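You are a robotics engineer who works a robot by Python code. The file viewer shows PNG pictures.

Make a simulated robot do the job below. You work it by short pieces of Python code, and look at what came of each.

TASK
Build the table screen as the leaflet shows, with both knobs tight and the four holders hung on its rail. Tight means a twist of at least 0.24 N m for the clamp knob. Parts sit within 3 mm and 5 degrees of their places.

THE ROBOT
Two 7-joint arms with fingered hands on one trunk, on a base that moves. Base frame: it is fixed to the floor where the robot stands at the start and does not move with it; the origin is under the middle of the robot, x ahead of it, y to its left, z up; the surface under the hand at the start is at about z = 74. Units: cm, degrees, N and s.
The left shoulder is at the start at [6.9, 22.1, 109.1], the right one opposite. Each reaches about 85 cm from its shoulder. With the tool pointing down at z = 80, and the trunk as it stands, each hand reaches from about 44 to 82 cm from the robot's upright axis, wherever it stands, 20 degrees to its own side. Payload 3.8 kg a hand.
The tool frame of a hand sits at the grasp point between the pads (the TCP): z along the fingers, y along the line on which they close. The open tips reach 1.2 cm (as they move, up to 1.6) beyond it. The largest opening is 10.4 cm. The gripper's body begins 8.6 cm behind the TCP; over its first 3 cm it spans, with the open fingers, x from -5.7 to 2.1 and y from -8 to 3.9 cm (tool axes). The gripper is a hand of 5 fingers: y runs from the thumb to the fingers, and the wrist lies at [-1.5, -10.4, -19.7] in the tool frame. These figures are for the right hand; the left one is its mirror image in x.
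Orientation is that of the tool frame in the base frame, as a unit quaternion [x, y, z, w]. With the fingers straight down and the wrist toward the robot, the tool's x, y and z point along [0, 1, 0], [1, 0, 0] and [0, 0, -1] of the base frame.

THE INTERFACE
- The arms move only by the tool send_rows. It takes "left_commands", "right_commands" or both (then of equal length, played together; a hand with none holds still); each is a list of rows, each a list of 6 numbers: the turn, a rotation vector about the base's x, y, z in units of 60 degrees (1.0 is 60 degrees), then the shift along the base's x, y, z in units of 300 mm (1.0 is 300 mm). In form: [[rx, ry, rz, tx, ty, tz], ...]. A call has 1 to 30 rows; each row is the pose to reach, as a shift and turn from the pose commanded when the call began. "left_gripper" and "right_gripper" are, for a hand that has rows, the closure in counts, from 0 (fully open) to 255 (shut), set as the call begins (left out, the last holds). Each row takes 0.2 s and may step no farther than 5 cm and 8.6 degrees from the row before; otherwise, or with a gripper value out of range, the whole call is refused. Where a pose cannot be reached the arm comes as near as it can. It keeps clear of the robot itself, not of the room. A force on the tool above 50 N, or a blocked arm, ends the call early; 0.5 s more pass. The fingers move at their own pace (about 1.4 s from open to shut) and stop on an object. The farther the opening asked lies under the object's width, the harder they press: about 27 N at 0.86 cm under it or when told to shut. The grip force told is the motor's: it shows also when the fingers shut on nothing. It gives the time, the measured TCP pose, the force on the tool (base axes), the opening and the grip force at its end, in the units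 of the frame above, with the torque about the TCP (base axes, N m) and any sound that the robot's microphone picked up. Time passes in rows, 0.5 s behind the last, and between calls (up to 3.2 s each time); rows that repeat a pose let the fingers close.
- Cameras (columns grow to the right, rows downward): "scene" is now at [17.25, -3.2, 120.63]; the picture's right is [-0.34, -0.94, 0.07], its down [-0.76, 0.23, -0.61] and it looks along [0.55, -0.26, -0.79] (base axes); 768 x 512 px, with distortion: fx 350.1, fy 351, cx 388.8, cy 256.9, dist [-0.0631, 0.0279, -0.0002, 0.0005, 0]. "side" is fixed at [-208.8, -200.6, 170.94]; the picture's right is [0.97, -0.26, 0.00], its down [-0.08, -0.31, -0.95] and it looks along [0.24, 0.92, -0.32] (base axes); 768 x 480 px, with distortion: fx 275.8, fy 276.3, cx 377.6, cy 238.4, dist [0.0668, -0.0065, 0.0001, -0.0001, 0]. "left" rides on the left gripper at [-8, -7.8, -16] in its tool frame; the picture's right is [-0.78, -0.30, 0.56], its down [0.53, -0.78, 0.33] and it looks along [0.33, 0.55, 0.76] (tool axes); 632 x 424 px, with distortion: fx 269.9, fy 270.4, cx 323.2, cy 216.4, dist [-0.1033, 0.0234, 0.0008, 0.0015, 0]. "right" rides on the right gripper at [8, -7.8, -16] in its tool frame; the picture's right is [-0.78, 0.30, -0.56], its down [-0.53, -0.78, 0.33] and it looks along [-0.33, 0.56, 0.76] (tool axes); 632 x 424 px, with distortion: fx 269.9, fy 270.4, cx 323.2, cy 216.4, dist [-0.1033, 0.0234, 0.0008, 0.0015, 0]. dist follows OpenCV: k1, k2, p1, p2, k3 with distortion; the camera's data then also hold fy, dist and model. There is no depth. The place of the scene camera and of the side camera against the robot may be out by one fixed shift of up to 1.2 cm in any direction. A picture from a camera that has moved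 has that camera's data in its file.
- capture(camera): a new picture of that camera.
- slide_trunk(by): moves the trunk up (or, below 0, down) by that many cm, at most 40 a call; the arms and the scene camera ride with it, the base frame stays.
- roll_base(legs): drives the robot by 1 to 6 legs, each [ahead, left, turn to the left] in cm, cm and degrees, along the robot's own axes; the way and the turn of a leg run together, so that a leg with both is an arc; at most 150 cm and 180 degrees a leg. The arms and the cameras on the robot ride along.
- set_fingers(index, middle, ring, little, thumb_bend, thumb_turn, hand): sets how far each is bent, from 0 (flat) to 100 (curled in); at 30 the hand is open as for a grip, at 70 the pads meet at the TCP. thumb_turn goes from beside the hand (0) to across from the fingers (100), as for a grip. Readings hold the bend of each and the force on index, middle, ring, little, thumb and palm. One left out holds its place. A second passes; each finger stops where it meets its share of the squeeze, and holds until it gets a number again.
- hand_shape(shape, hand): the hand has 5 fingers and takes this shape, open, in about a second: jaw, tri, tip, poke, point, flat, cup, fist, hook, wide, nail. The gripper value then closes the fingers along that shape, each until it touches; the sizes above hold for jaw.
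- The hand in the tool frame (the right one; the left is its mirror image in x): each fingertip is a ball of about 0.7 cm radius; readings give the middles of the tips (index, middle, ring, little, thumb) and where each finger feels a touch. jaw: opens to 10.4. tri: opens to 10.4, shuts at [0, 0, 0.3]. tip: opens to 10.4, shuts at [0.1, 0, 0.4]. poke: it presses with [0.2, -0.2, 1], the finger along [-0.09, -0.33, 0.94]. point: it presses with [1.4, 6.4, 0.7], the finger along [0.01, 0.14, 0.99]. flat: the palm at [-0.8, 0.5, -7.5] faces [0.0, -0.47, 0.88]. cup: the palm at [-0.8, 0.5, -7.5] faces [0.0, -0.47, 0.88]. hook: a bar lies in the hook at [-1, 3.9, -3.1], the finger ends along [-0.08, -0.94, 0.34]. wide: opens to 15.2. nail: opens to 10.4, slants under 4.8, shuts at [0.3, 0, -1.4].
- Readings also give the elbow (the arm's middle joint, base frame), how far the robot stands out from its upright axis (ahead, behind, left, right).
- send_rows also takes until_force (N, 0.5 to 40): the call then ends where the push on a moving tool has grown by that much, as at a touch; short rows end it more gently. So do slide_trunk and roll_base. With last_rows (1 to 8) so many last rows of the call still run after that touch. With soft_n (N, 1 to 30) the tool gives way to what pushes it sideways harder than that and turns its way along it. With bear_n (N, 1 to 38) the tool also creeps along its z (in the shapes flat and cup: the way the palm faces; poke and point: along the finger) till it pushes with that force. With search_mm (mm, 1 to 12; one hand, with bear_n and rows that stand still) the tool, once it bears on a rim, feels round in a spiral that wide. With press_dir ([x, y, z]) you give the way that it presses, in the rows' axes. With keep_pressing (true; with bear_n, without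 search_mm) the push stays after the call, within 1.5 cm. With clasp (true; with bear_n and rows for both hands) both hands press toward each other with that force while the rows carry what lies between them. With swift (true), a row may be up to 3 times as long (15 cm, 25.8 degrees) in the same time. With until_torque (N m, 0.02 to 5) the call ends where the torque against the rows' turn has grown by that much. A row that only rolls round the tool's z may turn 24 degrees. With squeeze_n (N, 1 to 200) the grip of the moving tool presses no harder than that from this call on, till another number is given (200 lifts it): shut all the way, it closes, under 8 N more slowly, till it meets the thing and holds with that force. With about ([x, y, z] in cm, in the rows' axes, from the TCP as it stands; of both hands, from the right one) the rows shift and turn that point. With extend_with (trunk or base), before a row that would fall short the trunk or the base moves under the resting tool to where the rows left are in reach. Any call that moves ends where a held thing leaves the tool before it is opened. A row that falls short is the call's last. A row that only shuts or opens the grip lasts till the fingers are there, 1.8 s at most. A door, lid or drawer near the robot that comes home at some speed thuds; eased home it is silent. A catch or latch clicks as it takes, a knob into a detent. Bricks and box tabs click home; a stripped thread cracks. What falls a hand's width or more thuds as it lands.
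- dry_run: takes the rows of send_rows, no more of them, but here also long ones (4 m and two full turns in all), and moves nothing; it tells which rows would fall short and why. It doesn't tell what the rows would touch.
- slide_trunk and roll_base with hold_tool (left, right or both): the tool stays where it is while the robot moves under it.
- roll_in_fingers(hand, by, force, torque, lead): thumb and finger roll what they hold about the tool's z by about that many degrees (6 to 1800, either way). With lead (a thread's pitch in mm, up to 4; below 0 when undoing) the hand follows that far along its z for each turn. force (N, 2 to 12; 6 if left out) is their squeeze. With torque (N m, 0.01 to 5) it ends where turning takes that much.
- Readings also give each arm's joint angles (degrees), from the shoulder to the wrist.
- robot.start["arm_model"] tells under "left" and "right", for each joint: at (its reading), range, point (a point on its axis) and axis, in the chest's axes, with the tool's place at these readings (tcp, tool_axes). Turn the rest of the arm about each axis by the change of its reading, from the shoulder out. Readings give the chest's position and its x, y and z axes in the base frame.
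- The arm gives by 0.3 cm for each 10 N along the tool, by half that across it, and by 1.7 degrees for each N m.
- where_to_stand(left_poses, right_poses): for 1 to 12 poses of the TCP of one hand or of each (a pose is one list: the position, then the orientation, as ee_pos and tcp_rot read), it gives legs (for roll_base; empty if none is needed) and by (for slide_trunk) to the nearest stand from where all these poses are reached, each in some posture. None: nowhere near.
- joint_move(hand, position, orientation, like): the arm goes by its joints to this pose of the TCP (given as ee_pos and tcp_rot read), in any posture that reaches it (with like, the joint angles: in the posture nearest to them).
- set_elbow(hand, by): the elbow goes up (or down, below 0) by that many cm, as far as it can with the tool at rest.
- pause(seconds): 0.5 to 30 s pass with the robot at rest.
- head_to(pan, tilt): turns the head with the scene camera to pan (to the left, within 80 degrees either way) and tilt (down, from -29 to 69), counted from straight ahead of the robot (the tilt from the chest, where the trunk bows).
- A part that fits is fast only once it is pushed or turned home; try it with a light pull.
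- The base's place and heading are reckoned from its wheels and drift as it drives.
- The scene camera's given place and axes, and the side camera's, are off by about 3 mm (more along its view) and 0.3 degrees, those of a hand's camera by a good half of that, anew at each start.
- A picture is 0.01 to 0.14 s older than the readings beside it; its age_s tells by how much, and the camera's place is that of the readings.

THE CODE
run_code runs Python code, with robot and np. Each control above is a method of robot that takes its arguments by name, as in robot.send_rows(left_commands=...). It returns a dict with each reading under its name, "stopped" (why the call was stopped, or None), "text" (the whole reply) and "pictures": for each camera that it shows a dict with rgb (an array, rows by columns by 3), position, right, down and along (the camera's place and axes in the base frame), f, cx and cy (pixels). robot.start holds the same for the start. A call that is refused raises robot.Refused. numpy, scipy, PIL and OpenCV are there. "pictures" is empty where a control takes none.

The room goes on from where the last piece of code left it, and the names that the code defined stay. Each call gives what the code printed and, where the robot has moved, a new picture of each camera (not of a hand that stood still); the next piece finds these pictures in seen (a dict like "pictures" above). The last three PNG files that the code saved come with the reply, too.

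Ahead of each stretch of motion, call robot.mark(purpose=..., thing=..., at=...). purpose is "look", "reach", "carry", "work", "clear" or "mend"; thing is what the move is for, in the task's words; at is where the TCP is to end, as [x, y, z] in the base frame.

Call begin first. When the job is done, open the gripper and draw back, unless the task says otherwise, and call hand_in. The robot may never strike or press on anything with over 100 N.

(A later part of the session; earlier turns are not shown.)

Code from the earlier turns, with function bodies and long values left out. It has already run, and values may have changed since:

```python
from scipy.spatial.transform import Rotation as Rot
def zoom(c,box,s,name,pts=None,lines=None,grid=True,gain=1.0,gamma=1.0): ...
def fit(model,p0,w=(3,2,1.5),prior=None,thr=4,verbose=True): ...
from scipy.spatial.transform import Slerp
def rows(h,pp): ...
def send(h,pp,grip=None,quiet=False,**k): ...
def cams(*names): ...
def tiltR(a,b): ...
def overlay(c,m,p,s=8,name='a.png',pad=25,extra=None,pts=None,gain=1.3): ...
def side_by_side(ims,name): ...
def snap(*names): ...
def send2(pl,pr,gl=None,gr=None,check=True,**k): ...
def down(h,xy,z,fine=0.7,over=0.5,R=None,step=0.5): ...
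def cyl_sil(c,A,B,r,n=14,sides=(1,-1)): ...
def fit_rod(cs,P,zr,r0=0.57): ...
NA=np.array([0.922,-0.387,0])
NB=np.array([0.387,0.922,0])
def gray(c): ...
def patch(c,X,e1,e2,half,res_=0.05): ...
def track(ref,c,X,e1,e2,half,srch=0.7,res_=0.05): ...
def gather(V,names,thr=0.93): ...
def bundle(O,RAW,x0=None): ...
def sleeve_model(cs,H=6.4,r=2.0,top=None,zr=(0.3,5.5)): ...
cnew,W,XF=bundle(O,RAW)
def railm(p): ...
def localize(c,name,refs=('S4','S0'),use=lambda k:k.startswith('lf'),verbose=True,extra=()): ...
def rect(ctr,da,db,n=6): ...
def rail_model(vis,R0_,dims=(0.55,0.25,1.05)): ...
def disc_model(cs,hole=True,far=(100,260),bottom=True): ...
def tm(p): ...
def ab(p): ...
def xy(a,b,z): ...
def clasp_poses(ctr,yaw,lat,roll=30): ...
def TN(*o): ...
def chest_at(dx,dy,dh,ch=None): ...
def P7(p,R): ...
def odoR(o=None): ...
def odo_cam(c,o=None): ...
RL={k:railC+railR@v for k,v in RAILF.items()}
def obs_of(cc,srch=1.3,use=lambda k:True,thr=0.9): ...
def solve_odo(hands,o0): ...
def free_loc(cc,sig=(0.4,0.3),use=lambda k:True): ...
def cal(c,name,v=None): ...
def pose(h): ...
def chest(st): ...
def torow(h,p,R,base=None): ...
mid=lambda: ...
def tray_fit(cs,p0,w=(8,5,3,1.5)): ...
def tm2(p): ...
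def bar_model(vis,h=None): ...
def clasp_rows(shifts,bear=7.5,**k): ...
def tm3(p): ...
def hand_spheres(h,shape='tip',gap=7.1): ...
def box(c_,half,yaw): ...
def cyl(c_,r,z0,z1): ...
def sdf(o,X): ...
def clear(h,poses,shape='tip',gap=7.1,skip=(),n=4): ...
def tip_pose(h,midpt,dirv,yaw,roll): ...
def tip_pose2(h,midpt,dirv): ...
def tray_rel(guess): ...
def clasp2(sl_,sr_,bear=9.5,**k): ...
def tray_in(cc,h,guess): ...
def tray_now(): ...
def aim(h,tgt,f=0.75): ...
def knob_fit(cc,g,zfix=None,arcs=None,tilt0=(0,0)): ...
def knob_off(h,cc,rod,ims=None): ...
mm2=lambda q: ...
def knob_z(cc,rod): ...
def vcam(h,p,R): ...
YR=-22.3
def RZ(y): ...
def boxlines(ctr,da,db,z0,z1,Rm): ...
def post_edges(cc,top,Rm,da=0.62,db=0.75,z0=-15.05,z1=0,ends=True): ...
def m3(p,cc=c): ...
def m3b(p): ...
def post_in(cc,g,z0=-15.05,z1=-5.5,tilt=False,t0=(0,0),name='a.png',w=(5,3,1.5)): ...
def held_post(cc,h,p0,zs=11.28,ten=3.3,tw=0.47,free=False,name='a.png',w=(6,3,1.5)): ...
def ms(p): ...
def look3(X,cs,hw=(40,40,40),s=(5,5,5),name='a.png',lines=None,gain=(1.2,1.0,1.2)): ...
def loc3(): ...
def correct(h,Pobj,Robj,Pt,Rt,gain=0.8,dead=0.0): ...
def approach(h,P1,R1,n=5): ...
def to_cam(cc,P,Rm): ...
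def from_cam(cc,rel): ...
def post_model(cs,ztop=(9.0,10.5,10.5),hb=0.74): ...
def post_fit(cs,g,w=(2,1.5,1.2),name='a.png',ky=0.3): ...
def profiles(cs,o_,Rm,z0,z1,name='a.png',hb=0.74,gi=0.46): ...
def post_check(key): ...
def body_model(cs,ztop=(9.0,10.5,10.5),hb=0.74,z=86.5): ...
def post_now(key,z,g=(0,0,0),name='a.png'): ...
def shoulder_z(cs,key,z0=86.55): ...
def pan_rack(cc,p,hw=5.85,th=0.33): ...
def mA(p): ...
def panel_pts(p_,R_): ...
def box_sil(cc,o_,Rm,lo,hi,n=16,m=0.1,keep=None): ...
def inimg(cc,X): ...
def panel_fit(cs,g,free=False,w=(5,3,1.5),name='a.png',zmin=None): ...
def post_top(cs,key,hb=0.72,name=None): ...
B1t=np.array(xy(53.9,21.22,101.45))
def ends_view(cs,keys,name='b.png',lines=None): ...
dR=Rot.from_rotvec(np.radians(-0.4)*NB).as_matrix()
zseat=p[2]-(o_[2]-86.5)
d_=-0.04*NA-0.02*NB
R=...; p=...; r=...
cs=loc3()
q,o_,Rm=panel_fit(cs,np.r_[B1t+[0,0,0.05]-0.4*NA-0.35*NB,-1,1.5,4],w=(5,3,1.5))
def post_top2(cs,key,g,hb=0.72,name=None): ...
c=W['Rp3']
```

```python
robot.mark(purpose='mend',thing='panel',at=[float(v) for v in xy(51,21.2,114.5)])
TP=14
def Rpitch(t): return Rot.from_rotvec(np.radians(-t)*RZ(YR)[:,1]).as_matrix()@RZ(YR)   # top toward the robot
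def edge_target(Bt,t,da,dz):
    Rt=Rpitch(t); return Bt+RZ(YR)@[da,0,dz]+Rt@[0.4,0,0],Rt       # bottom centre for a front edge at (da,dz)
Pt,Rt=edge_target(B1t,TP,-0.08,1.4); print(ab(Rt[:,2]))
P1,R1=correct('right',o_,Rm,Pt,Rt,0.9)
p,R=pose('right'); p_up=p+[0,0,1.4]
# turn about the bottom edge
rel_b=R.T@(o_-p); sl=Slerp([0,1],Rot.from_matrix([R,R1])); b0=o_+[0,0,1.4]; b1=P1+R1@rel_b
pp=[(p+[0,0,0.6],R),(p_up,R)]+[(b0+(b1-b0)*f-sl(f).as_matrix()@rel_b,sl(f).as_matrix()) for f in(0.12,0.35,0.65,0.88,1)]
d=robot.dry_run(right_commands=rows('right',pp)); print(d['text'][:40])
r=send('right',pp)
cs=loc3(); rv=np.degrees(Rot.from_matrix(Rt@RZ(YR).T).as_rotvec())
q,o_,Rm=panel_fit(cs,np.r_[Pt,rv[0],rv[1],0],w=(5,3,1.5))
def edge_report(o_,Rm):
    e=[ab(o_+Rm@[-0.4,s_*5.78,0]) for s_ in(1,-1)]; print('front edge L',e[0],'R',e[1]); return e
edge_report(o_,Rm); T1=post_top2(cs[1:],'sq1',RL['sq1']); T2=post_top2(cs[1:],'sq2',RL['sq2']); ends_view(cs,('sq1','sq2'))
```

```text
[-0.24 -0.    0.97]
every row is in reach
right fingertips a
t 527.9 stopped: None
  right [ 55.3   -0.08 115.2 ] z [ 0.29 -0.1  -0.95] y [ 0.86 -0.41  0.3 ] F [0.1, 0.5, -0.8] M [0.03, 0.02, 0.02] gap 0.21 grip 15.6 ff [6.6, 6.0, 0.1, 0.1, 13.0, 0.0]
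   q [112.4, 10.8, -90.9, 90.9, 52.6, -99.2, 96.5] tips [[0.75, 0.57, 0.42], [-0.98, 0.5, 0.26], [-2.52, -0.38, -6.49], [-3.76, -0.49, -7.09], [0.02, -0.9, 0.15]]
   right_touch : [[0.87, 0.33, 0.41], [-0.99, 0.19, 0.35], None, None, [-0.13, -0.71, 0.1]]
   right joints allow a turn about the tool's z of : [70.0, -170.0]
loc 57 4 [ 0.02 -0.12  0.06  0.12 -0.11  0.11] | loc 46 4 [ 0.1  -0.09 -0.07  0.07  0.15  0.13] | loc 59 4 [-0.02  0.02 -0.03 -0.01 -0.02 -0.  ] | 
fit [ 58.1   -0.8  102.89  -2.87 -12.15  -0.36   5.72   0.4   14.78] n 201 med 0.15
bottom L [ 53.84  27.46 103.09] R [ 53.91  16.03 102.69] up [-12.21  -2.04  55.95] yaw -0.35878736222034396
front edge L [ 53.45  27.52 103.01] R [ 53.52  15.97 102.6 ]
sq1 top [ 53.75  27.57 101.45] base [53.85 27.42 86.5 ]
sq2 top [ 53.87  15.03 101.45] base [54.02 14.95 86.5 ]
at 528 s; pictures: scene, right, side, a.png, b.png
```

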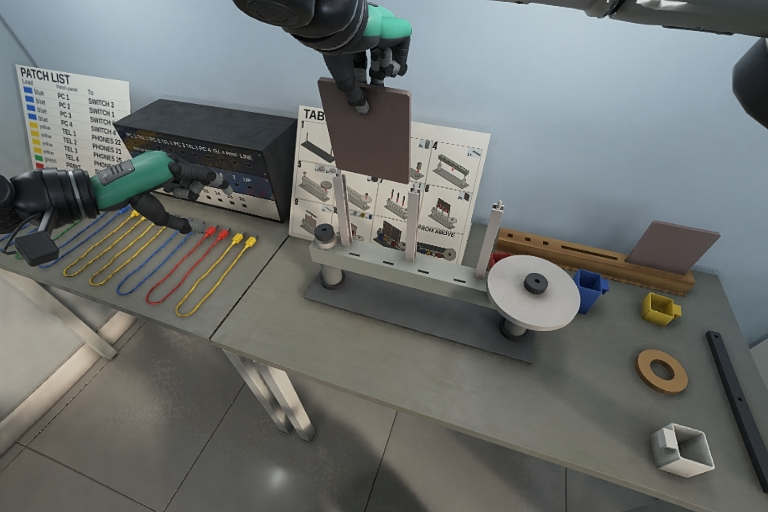

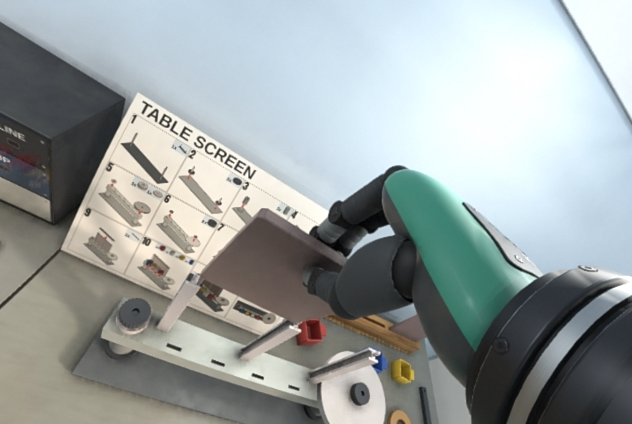

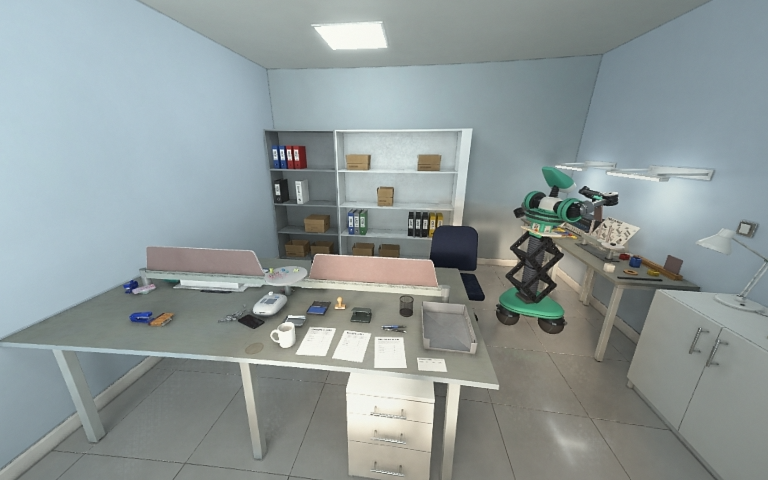

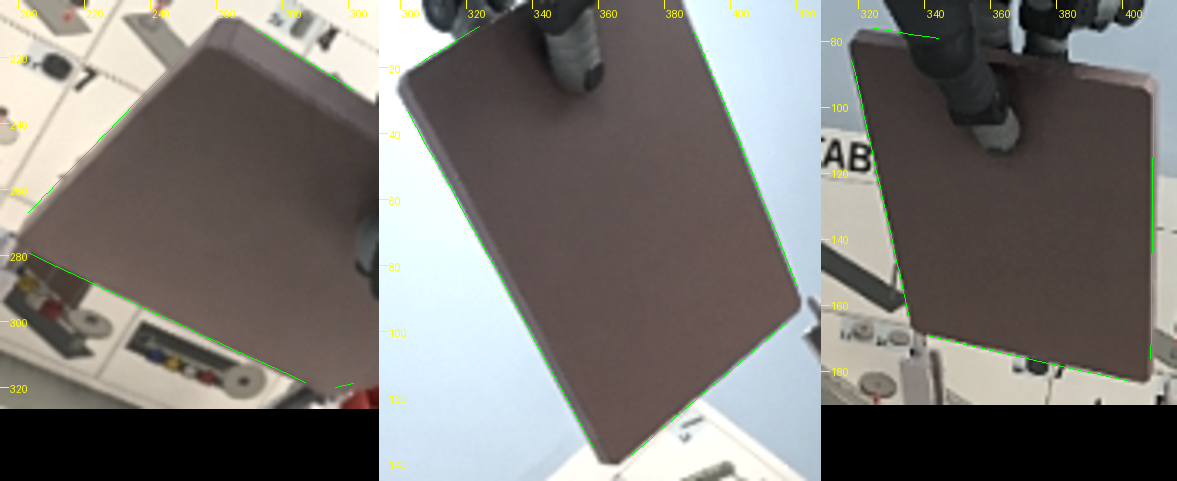

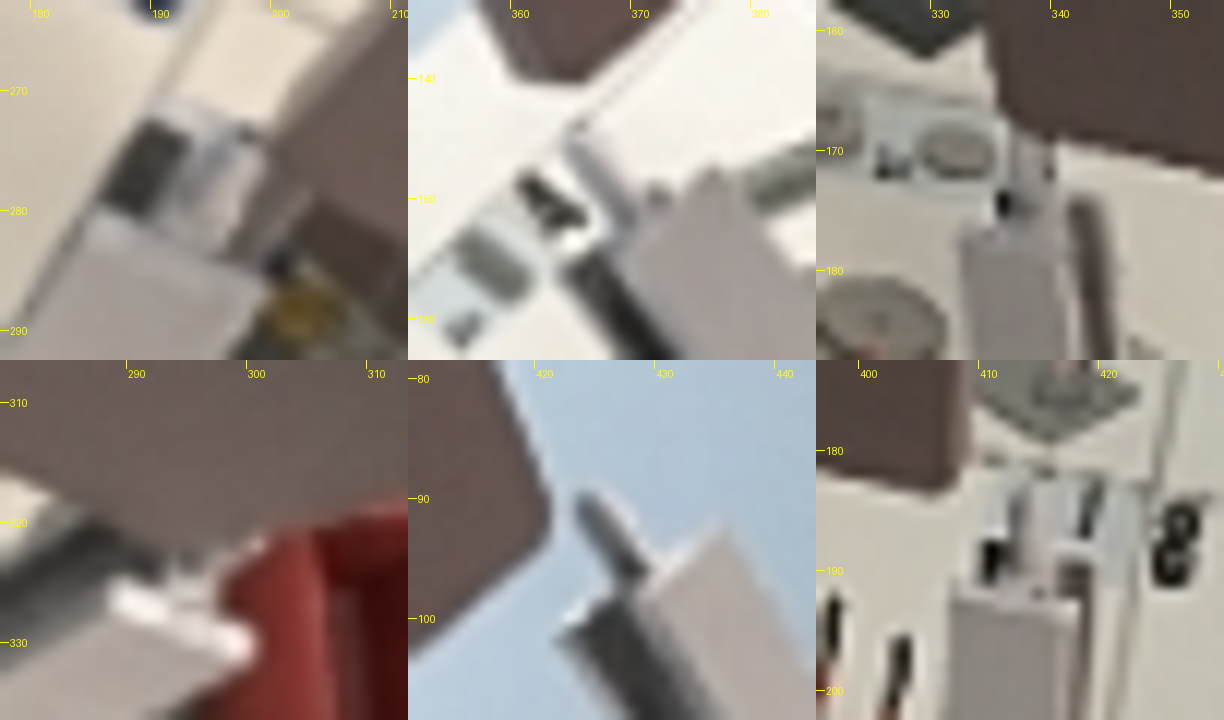

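```python
B1t=np.array(xy(53.86,21.27,101.45))
Pt,Rt=edge_target(B1t,TP,-0.08,1.3)
P1,R1=correct('right',o_,Rm,Pt,Rt,0.9)
r=send('right',[(P1,R1),(P1-[0,0,0.1],R1)])
cs=loc3(); q,o_,Rm=panel_fit(cs,np.r_[Pt,rv[0],rv[1],0],w=(4,2,1.5)); e=edge_report(o_,Rm)
```

```text
t 528.6 stopped: None
  right [ 55.21   0.06 115.15] z [ 0.3  -0.14 -0.94] y [ 0.86 -0.39  0.33] F [0.6, 0.0, -0.4] M [-0.01, 0.0, -0.01] gap 0.12 grip 15.9 ff [7.8, 6.1, 0.1, 0.0, 14.0, 0.1]
   q [112.7, 9.6, -92.0, 90.9, 51.6, -100.3, 96.1] tips [[0.95, 0.48, 0.45], [-1.04, 0.54, 0.44], [-2.52, -0.38, -6.49], [-3.76, -0.49, -7.09], [0.02, -0.9, 0.15]]
   right_touch : [[0.93, 0.09, 0.48], [-1.02, 0.2, 0.3], None, None, [-0.04, -0.6, 0.26]]
   right joints allow a turn about the tool's z of : [70.0, -170.0]
loc 57 4 [ 0.07 -0.13 -0.11  0.12  0.06  0.13] | loc 46 4 [ 0.11 -0.07 -0.08  0.06  0.14  0.13] | loc 59 4 [-0.01  0.04 -0.02 -0.03 -0.02  0.01] | 
fit [ 57.61  -1.46 102.64  -6.1  -10.63  -4.55   5.78   0.4   14.78] n 197 med 0.14
bottom L [ 54.1   26.71 102.58] R [ 53.26  15.18 102.7 ] up [-12.07   1.5   55.99] yaw -4.551013828222838
front edge L [ 53.71  26.74 102.49] R [ 52.87  15.21 102.62]
at 529 s; pictures: scene, side, a.png
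```

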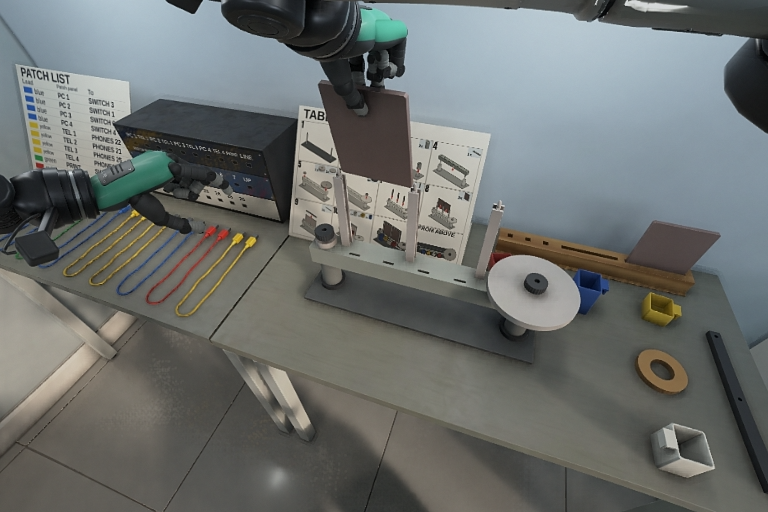

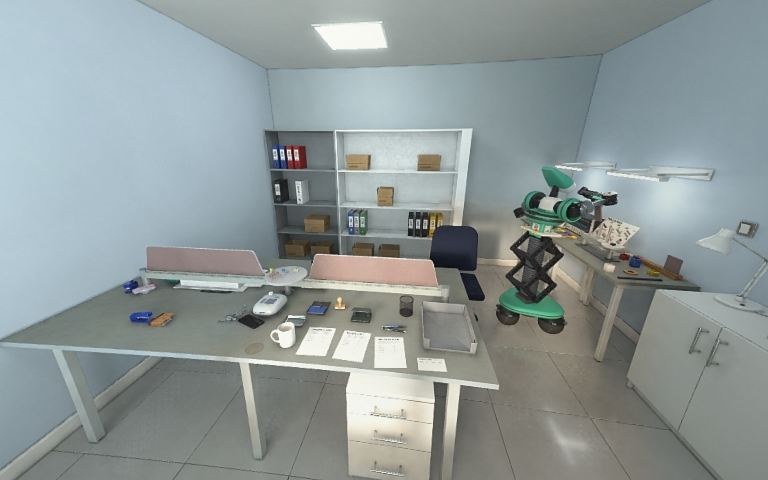

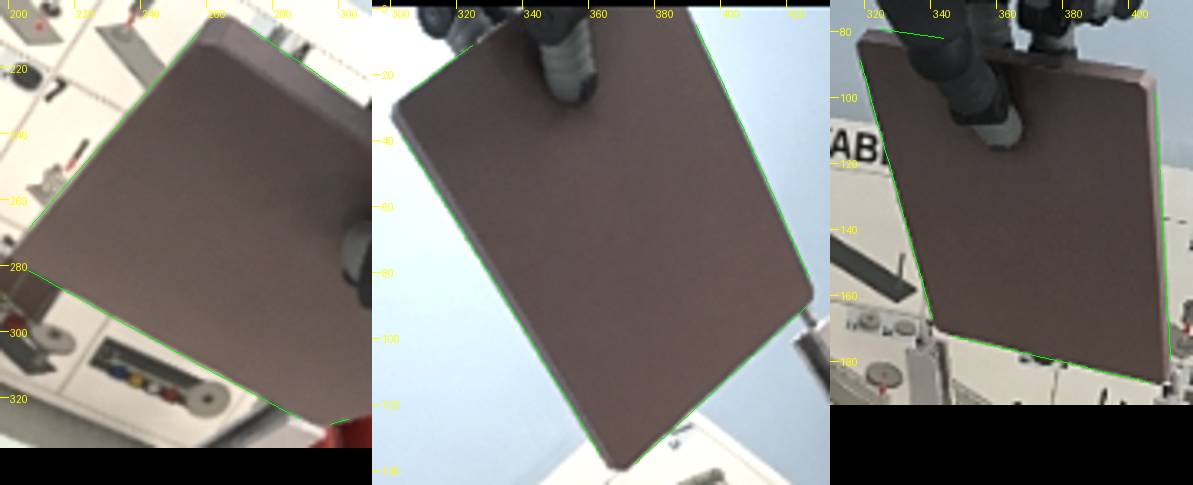

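```python
TP=12
Pt,Rt=edge_target(B1t,TP,-0.05,1.4); rv=np.degrees(Rot.from_matrix(Rt@RZ(YR).T).as_rotvec())
P1,R1=correct('right',o_,Rm,Pt,Rt,0.85)
p,R=pose('right'); sl=Slerp([0,1],Rot.from_matrix([R,R1]))
r=send('right',[(p+(P1-p)*0.3+[0,0,0.25],sl(0.3).as_matrix()),(p+(P1-p)*0.75+[0,0,0.25],sl(0.75).as_matrix()),(P1+[0,0,0.15],R1),(P1,R1)])
cs=loc3(); q,o_,Rm=panel_fit(cs,np.r_[Pt,rv[0],rv[1],0],w=(4,2,1.5)); e=edge_report(o_,Rm)
```

```text
t 529.7 stopped: None
  right [ 55.56  -0.15 115.4 ] z [ 0.31 -0.1  -0.95] y [ 0.89 -0.33  0.33] F [0.1, 0.3, -0.6] M [-0.03, -0.01, -0.01] gap 0.08 grip 15.8 ff [7.6, 6.4, 0.0, 0.0, 14.4, 0.0]
   q [113.8, 12.9, -92.2, 93.5, 52.5, -95.7, 93.6] tips [[0.95, 0.48, 0.45], [-1.04, 0.54, 0.44], [-2.52, -0.38, -6.49], [-3.76, -0.49, -7.09], [0.02, -0.9, 0.15]]
   right_touch : [[0.9, 0.23, 0.46], [-0.98, 0.18, 0.28], None, None, [-0.01, -0.57, 0.28]]
   right joints allow a turn about the tool's z of : [80.0, -160.0]
loc 55 4 [ 0.16 -0.08  0.03  0.07 -0.02  0.03] | loc 46 4 [ 0.12 -0.11 -0.07  0.08  0.12  0.11] | loc 57 4 [-0.   -0.05  0.    0.03 -0.    0.02] | 
fit [ 58.04  -1.49 102.92  -4.57 -11.06  -0.24   5.77   0.4   14.78] n 207 med 0.19
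bottom L [ 54.07  26.86 102.92] R [ 54.12  15.31 102.92] up [-11.88  -0.07  56.06] yaw -0.23795556005473406
front edge L [ 53.68  26.87 102.84] R [ 53.73  15.31 102.84]
at 530 s; pictures: scene, right, side, a.png
```

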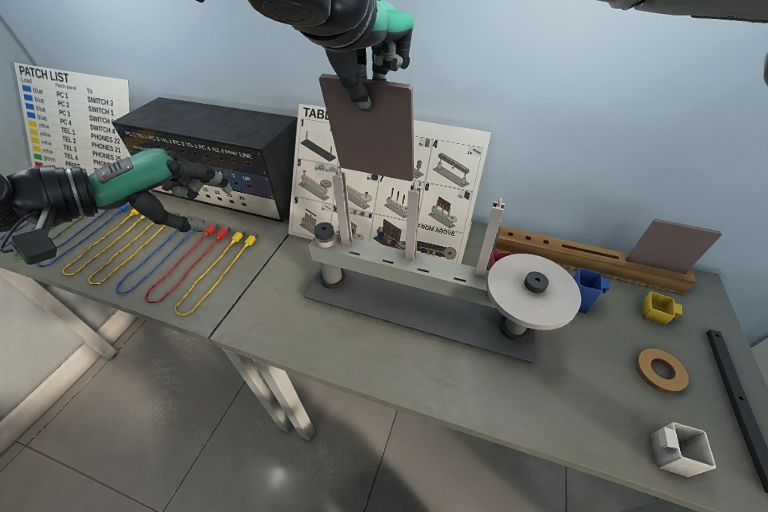

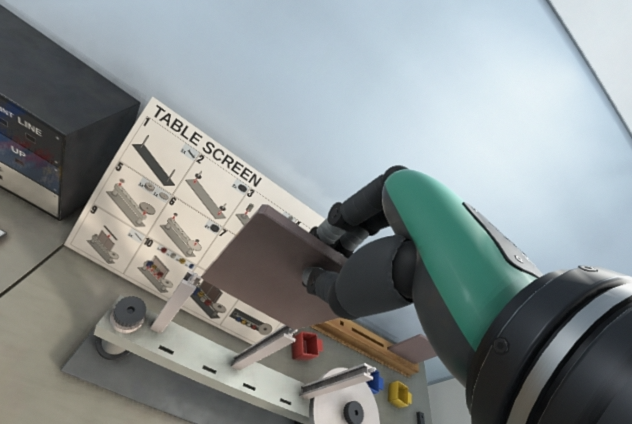

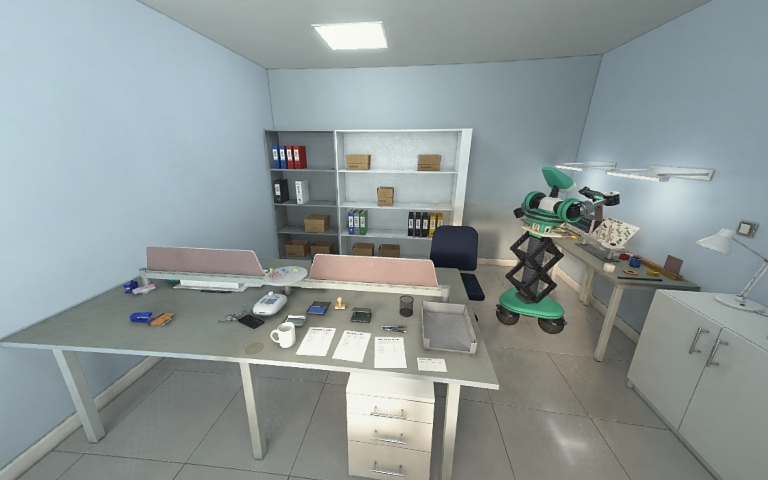

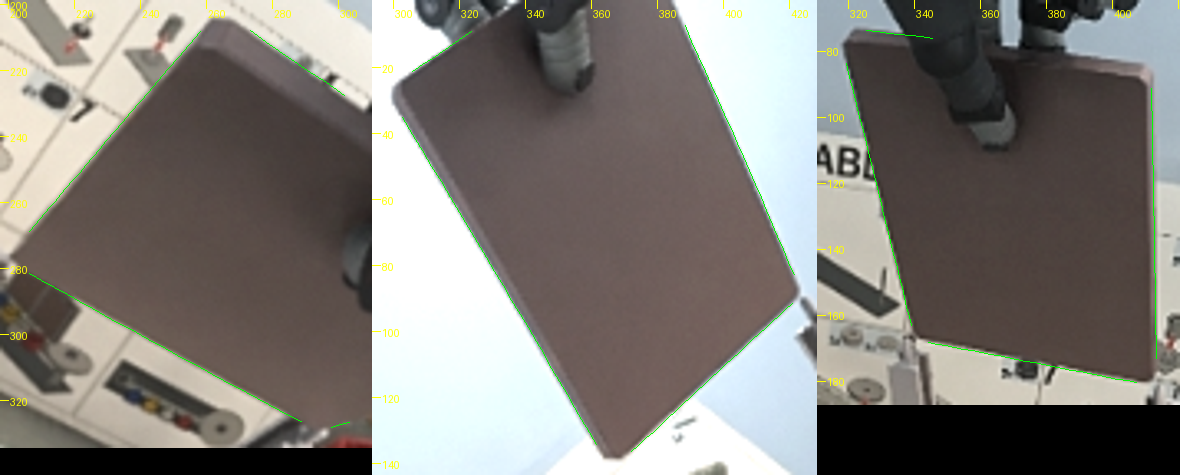

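```python
robot.mark(purpose='carry',thing='panel',at=[57.9,-1.2,99.2])
p,R=pose('right'); d_=0.05*NA+0.14*NB
r=send('right',[(p+d_-[0,0,z],R) for z in(0.05,0.3,0.6,0.9,1.15,1.35,1.5,1.62,1.74,1.86,1.98)],until_force=1.8)
cs=loc3(); q,o_,Rm=panel_fit(cs,np.r_[o_+d_+[0,0,pose('right')[0][2]-p[2]],q[3],q[4],0],w=(4,2,1.5)); e=edge_report(o_,Rm)
T1=post_top2(cs[1:],'sq1',RL['sq1']); T2=post_top2(cs[1:],'sq2',RL['sq2']); ends_view(cs,('sq1','sq2'))
```

```text
t 531.9 stopped: stopped in row 9 (right hand): the force on the tool changed by as much as was asked; the commanded pose now lies on the row's line, as far along as the tool got
  right [ 55.59  -0.06 113.94] z [ 0.31 -0.1  -0.95] y [ 0.89 -0.33  0.32] F [-0.5, -0.5, 0.2] M [0.04, 0.02, 0.01] gap 0.02 grip 16.1 ff [7.5, 6.5, 0.0, 0.0, 14.1, 0.1]
   q [112.4, 12.7, -92.9, 93.8, 51.2, -95.3, 94.7] tips [[0.78, 0.4, 0.36], [-1.04, 0.54, 0.44], [-2.52, -0.38, -6.49], [-3.55, -0.58, -7.13], [-0.11, -0.76, 0.24]]
   right_touch : [[0.84, 0.21, 0.32], [-0.97, 0.33, 0.33], None, None, [-0.07, -0.47, 0.21]]
   right joints allow a turn about the tool's z of : [80.0, -170.0]
   stopped in row 9 (right hand) : the force on the tool changed by as much as was asked; the commanded pose now lies on the row's line, as far along as the tool got
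loc 55 4 [ 0.15 -0.1  -0.03 -0.03 -0.05  0.16] | loc 43 4 [ 0.13 -0.1  -0.07  0.09  0.16  0.14] | loc 53 4 [ 0.01 -0.02  0.01  0.01  0.02  0.01] | 
fit [ 58.13  -0.71 101.42  -1.43 -10.67   3.89   5.77   0.4   14.78] n 204 med 0.12
bottom L [ 53.42  27.59 101.62] R [ 54.33  16.09 101.22] up [-10.33  -2.79  56.29] yaw 3.8908157170831617
front edge L [ 53.03  27.57 101.55] R [ 53.94  16.05 101.14]
sq1 top [ 53.78  27.83 101.45] base [53.85 27.42 86.5 ]
sq2 top [ 53.89  15.03 101.45] base [54.02 14.95 86.5 ]
at 532 s; pictures: scene, right, side, a.png, b.png
```

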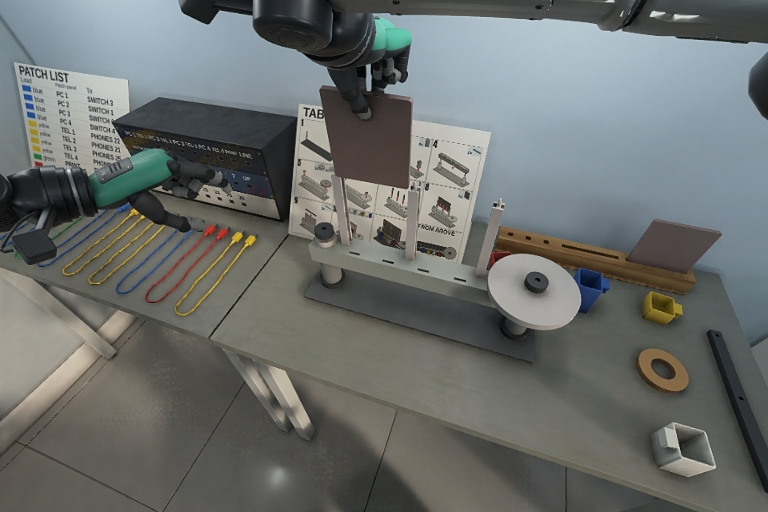

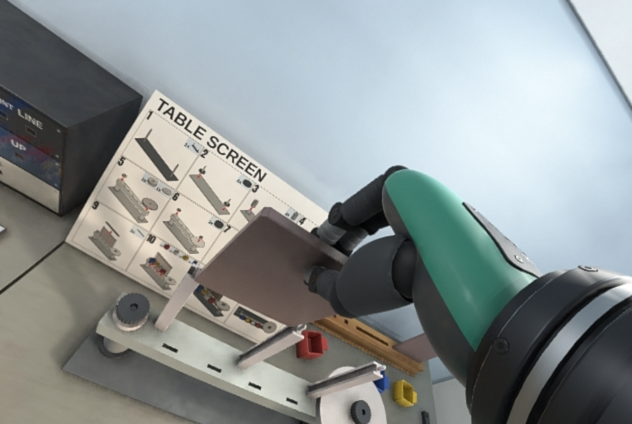

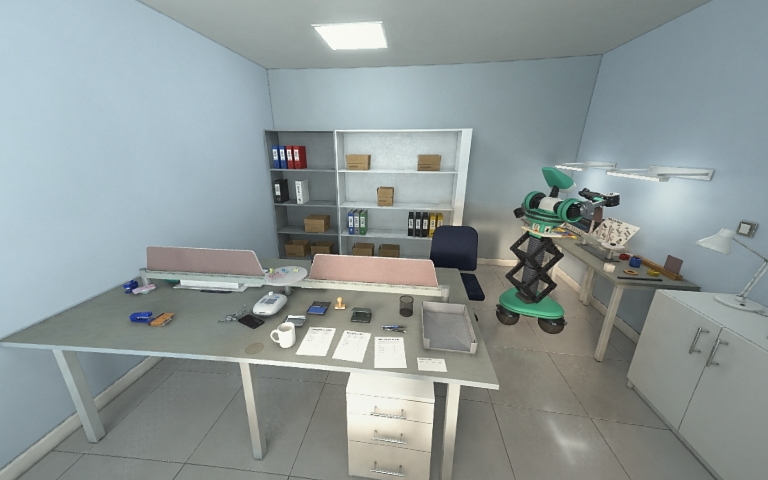

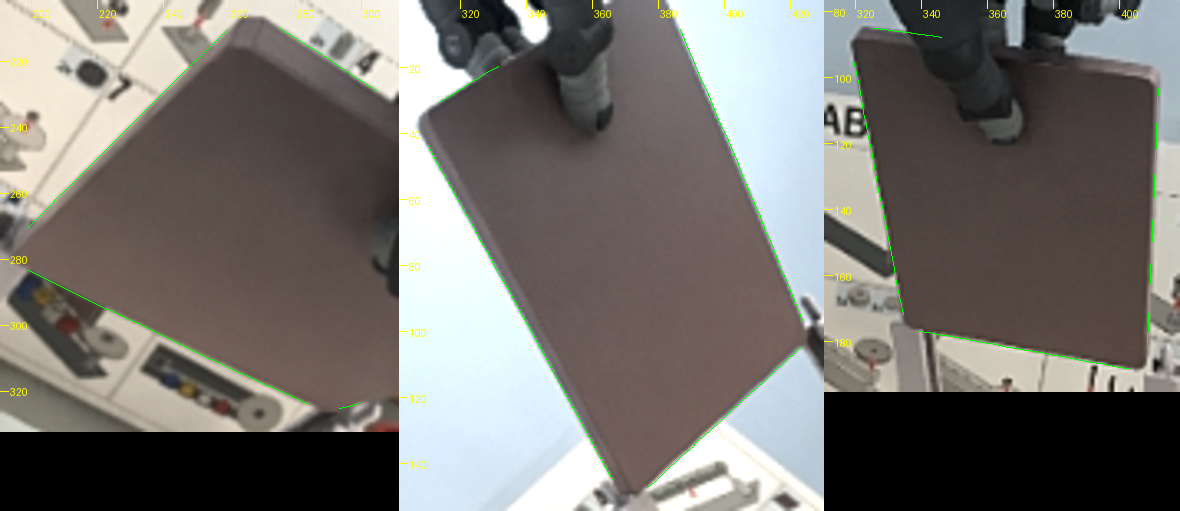

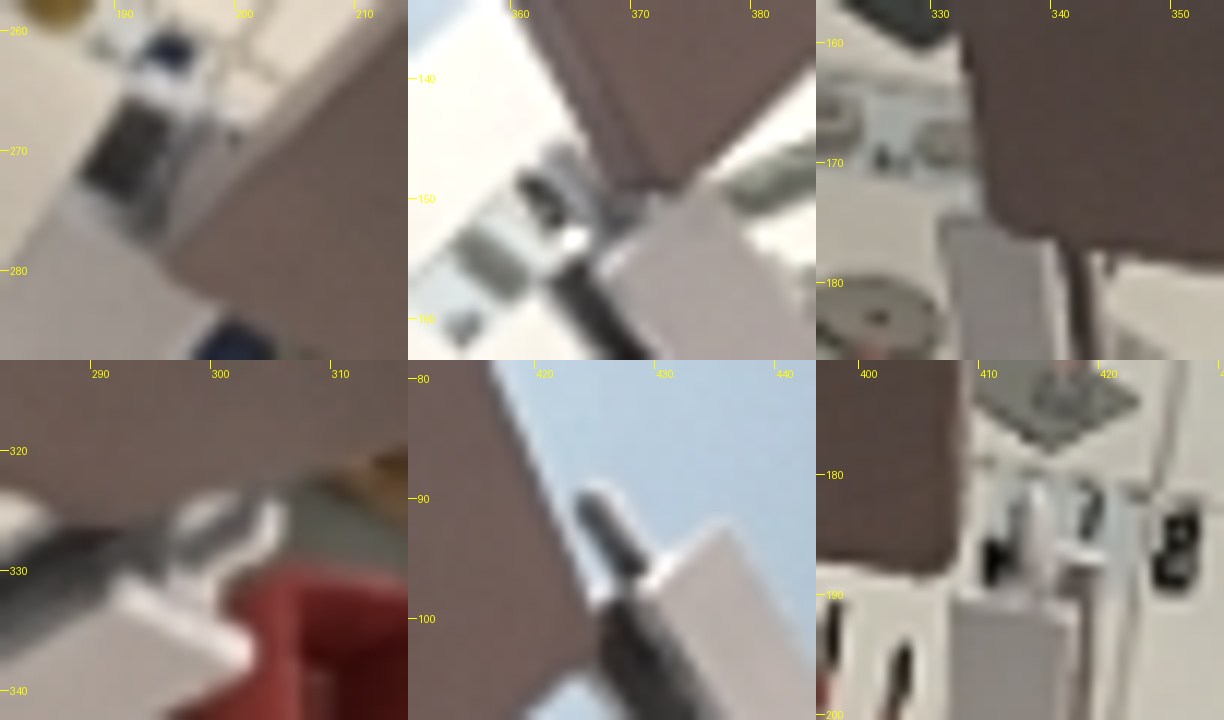

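```python
robot.mark(purpose='mend',thing='panel',at=[55.0,0.1,115.3])
p,R=pose('right')
def about_edge(o_,Rm,P1,R1,fs,lift=0.0):
    p,R=pose('right'); rel_b=R.T@(o_-p); sl=Slerp([0,1],Rot.from_matrix([R,R1])); b0=o_+[0,0,lift]; b1=P1+R1@rel_b
    return [(b0+(b1-b0)*f-sl(f).as_matrix()@rel_b,sl(f).as_matrix()) for f in fs]
dR=Rot.from_rotvec(np.radians(-7)*RZ(YR)[:,1]).as_matrix(); up=np.array([0,0,1.7])
P1=o_+up+dR@(p-o_); R1=dR@R
pp=[(p+[0,0,0.5],R),(p+[0,0,1.2],R),(p+up,R)]+about_edge(o_,Rm,P1,R1,(0.2,0.55,0.85,1,1),1.7)
d=robot.dry_run(right_commands=rows('right',pp)); print(d['text'][:40])
r=send('right',pp,squeeze_n=8)
Pt,Rt=edge_target(B1t,17,0,1.6); rv=np.degrees(Rot.from_matrix(Rt@RZ(YR).T).as_rotvec())
cs=loc3(); q,o_,Rm=panel_fit(cs,np.r_[Pt+0.3*NB,rv[0]+1,rv[1],1],w=(7,4,2,1.5)); e=edge_report(o_,Rm)
def inhand(Rm):
    R=pose('right')[1]; B=R@np.array([[0,1,0],[1,0,0],[0,0,-1.]]); print('in hand (roll,pitch,yaw)',np.degrees(Rot.from_matrix(B.T@Rm).as_rotvec()))
inhand(Rm)
```

```text
every row is in reach
right fingertips a
t 533.6 stopped: None
  right [ 54.17   0.49 115.03] z [ 0.42 -0.14 -0.9 ] y [ 0.84 -0.31  0.44] F [-0.1, -0.1, -0.9] M [0.01, 0.0, 0.0] gap 0.01 grip 7.8 ff [3.4, 3.6, 0.1, 0.0, 7.2, 0.0]
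   q [114.1, 11.8, -94.5, 99.1, 46.1, -99.3, 98.9] tips [[0.9, 0.38, 0.39], [-0.87, 0.48, 0.38], [-2.52, -0.38, -6.49], [-3.55, -0.58, -7.13], [-0.17, -0.92, 0.3]]
   right_touch : [[0.97, 0.08, 0.3], [-0.83, 0.26, 0.47], None, None, [-0.07, -0.58, 0.3]]
   right joints allow a turn about the tool's z of : [100.0, -190.0]
loc 56 2 [ 0.23 -0.27  0.07  0.24  0.28  0.22] | loc 46 4 [ 0.14 -0.04 -0.06  0.06  0.17  0.08] | loc 56 4 [-0.01  0.02  0.01  0.   -0.   -0.  ] | 
fit [ 58.33  -0.95 103.02  -5.37 -18.49   6.37   5.76   0.4   14.78] n 203 med 0.13
bottom L [ 53.47  27.41 103.02] R [ 54.84  15.98 103.03] up [-18.77  -2.16  54.1 ] yaw 6.373960219141532
front edge L [ 53.09  27.39 102.88] R [ 54.46  15.91 102.9 ]
in hand (roll,pitch,yaw) [1.02 6.9  3.82]
at 534 s; pictures: scene, right, side, a.png
```

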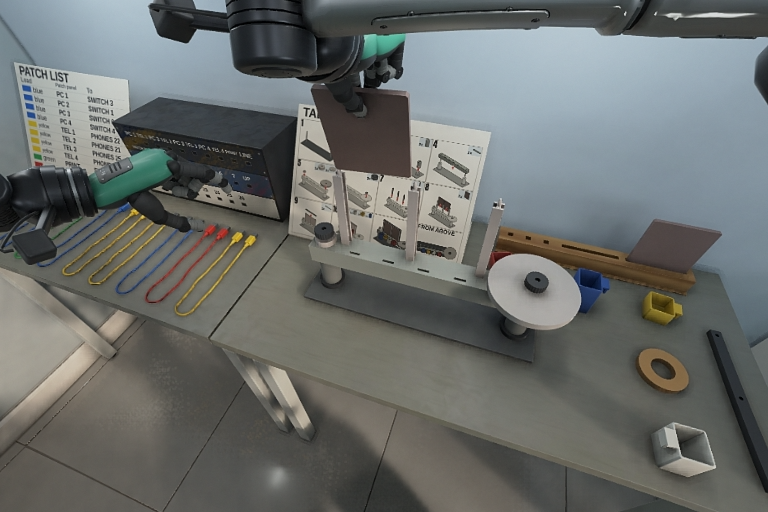

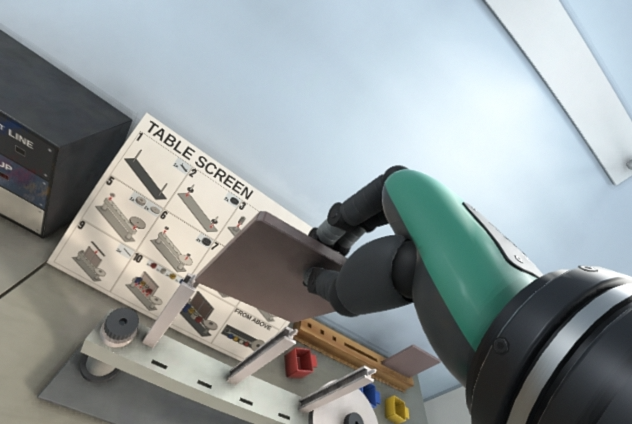

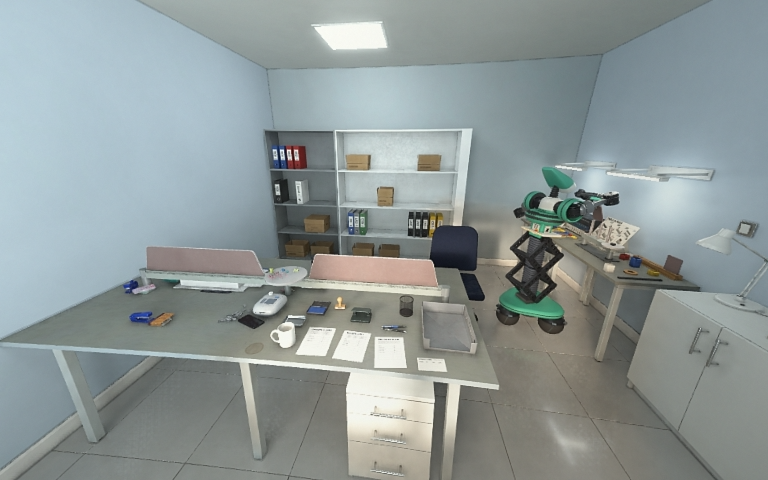

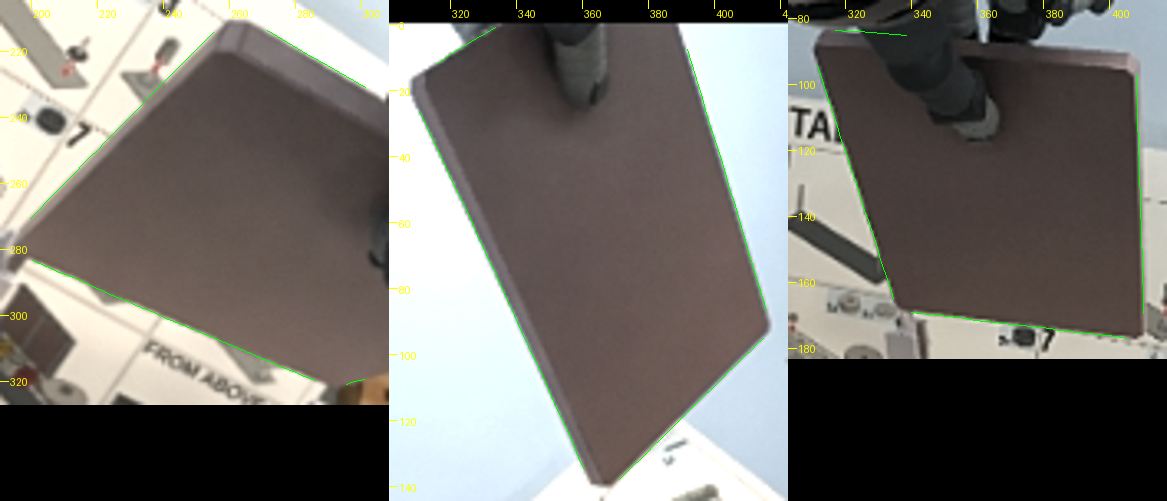

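```python
TP=19
Pt,Rt=edge_target(B1t,TP,-0.02,1.4); rv=np.degrees(Rot.from_matrix(Rt@RZ(YR).T).as_rotvec())
P1,R1=correct('right',o_,Rm,Pt,Rt,0.9)
r=send('right',about_edge(o_,Rm,P1,R1,(0.2,0.55,0.85,1)))
cs=loc3(); q,o_,Rm=panel_fit(cs,np.r_[Pt,rv[0],rv[1],0],w=(5,3,1.5)); e=edge_report(o_,Rm); inhand(Rm)
```

```text
t 534.9 stopped: None
  right [ 54.47   0.54 115.16] z [ 0.39 -0.19 -0.9 ] y [ 0.8  -0.4   0.44] F [0.5, 0.1, -1.4] M [0.03, 0.01, 0.01] gap 0.01 grip 7.9 ff [3.4, 3.7, 0.0, 0.0, 7.3, 0.0]
   q [113.7, 7.8, -94.2, 93.9, 47.1, -104.1, 101.1] tips [[0.9, 0.38, 0.39], [-0.87, 0.48, 0.38], [-2.52, -0.38, -6.49], [-3.55, -0.58, -7.13], [-0.17, -0.92, 0.3]]
   right_touch : [[0.89, 0.09, 0.3], [-0.84, 0.33, 0.41], None, None, [-0.13, -0.56, 0.36]]
   right joints allow a turn about the tool's z of : [80.0, -190.0]
loc 61 3 [ 0.05  0.06 -0.2  -0.08 -0.23 -0.11] | loc 46 4 [ 0.11 -0.08 -0.07  0.06  0.15  0.12] | loc 59 4 [-0.   -0.01  0.01  0.01  0.    0.  ] | 
fit [ 58.33  -1.24 102.99  -7.75 -17.68  -0.77   5.71   0.4   14.78] n 192 med 0.16
bottom L [ 54.29  27.15 102.97] R [ 54.22  15.72 103.01] up [-18.93   0.29  54.08] yaw -0.7747563375547601
front edge L [ 53.91  27.21 102.84] R [ 53.85  15.66 102.88]
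in hand (roll,pitch,yaw) [0.72 6.65 3.2 ]
at 535 s; pictures: scene, right, side, a.png
```

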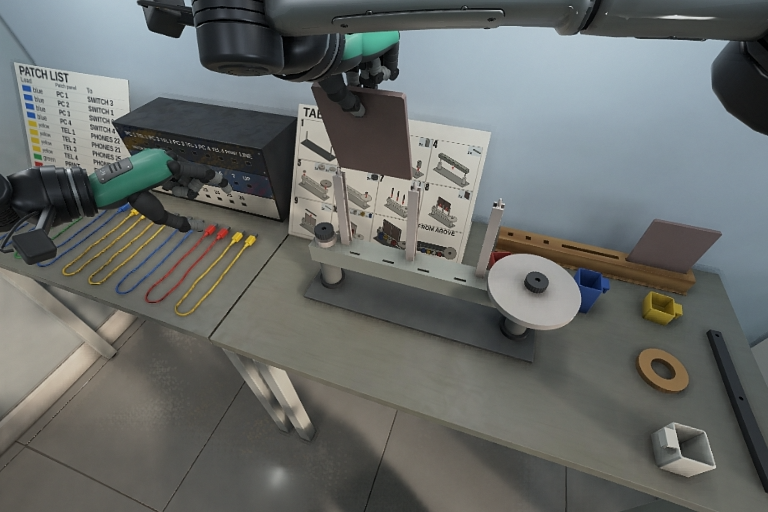

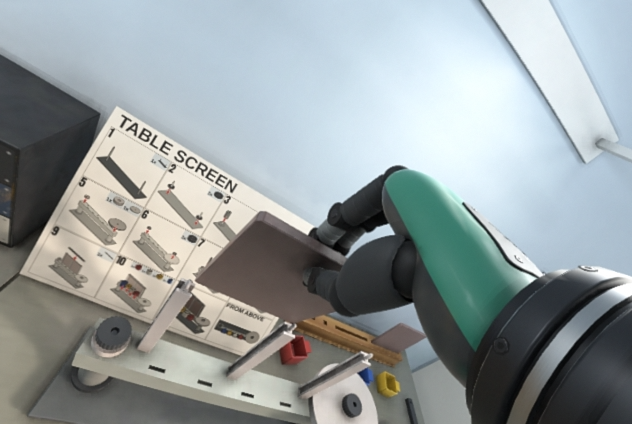

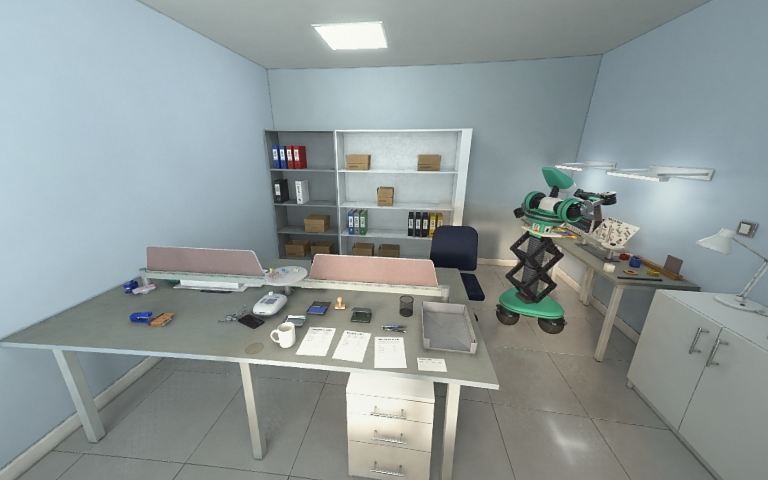

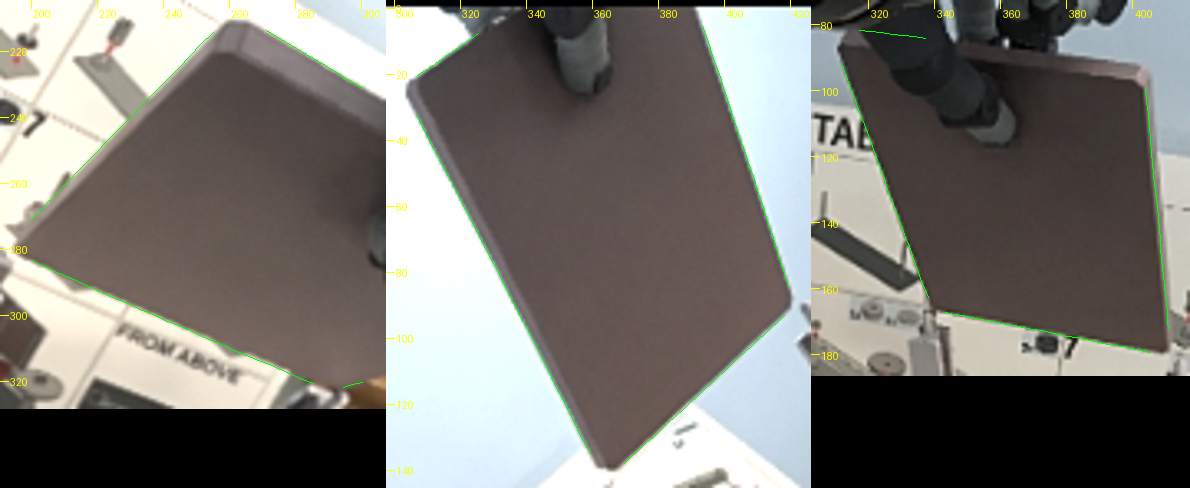

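```python
robot.mark(purpose='carry',thing='panel',at=[57.9,-1.2,99.2])
Pt,Rt=edge_target(B1t,TP,-0.02,0.25)
P1,R1=correct('right',o_,Rm,Pt,Rt,0.7)
p,R=pose('right')
r=send('right',[(np.r_[P1[:2],p[2]+(P1[2]-p[2])*f],R1) for f in(0.05,0.3,0.6,0.85,1)])
cs=loc3(); q,o_,Rm=panel_fit(cs,np.r_[Pt,rv[0],rv[1],0],w=(4,2,1.5)); e=edge_report(o_,Rm); inhand(Rm)
T1=post_top2(cs[1:],'sq1',RL['sq1']); T2=post_top2(cs[1:],'sq2',RL['sq2']); ends_view(cs,('sq1','sq2'))
```

```text
t 536.2 stopped: None
  right [ 54.36   0.21 114.  ] z [ 0.4  -0.18 -0.9 ] y [ 0.81 -0.4   0.43] F [0.2, 0.7, -0.9] M [-0.01, -0.01, -0.01] gap 0.05 grip 8.1 ff [3.5, 3.5, 0.1, 0.0, 7.2, 0.0]
   q [113.6, 8.8, -95.7, 95.7, 47.3, -102.8, 102.9] tips [[0.9, 0.38, 0.39], [-0.87, 0.48, 0.38], [-2.52, -0.38, -6.49], [-3.55, -0.58, -7.13], [0.0, -0.92, 0.2]]
   right_touch : [[0.9, 0.2, 0.26], [-0.78, 0.21, 0.23], None, None, [-0.01, -0.66, 0.17]]
   right joints allow a turn about the tool's z of : [80.0, -190.0]
loc 57 3 [-0.06 -0.19 -0.19  0.06 -0.04  0.08] | loc 46 4 [ 0.08 -0.13 -0.08  0.08  0.11  0.17] | loc 58 4 [-0.02  0.02 -0.   -0.   -0.02 -0.01] | 
fit [ 57.95  -1.31 101.88  -6.74 -16.54  -0.96   5.71   0.4   14.78] n 192 med 0.15
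bottom L [ 53.98  26.93 101.92] R [ 53.89  15.51 101.85] up [-17.58  -0.18  54.54] yaw -0.9594517782879353
front edge L [ 53.6  27.  101.8] R [ 53.51  15.44 101.73]
in hand (roll,pitch,yaw) [0.47 7.78 2.57]
sq1 top [ 53.75  27.58 101.45] base [53.85 27.42 86.5 ]
sq2 top [ 53.87  15.04 101.45] base [54.02 14.95 86.5 ]
at 536 s; pictures: scene, right, side, a.png, b.png
```

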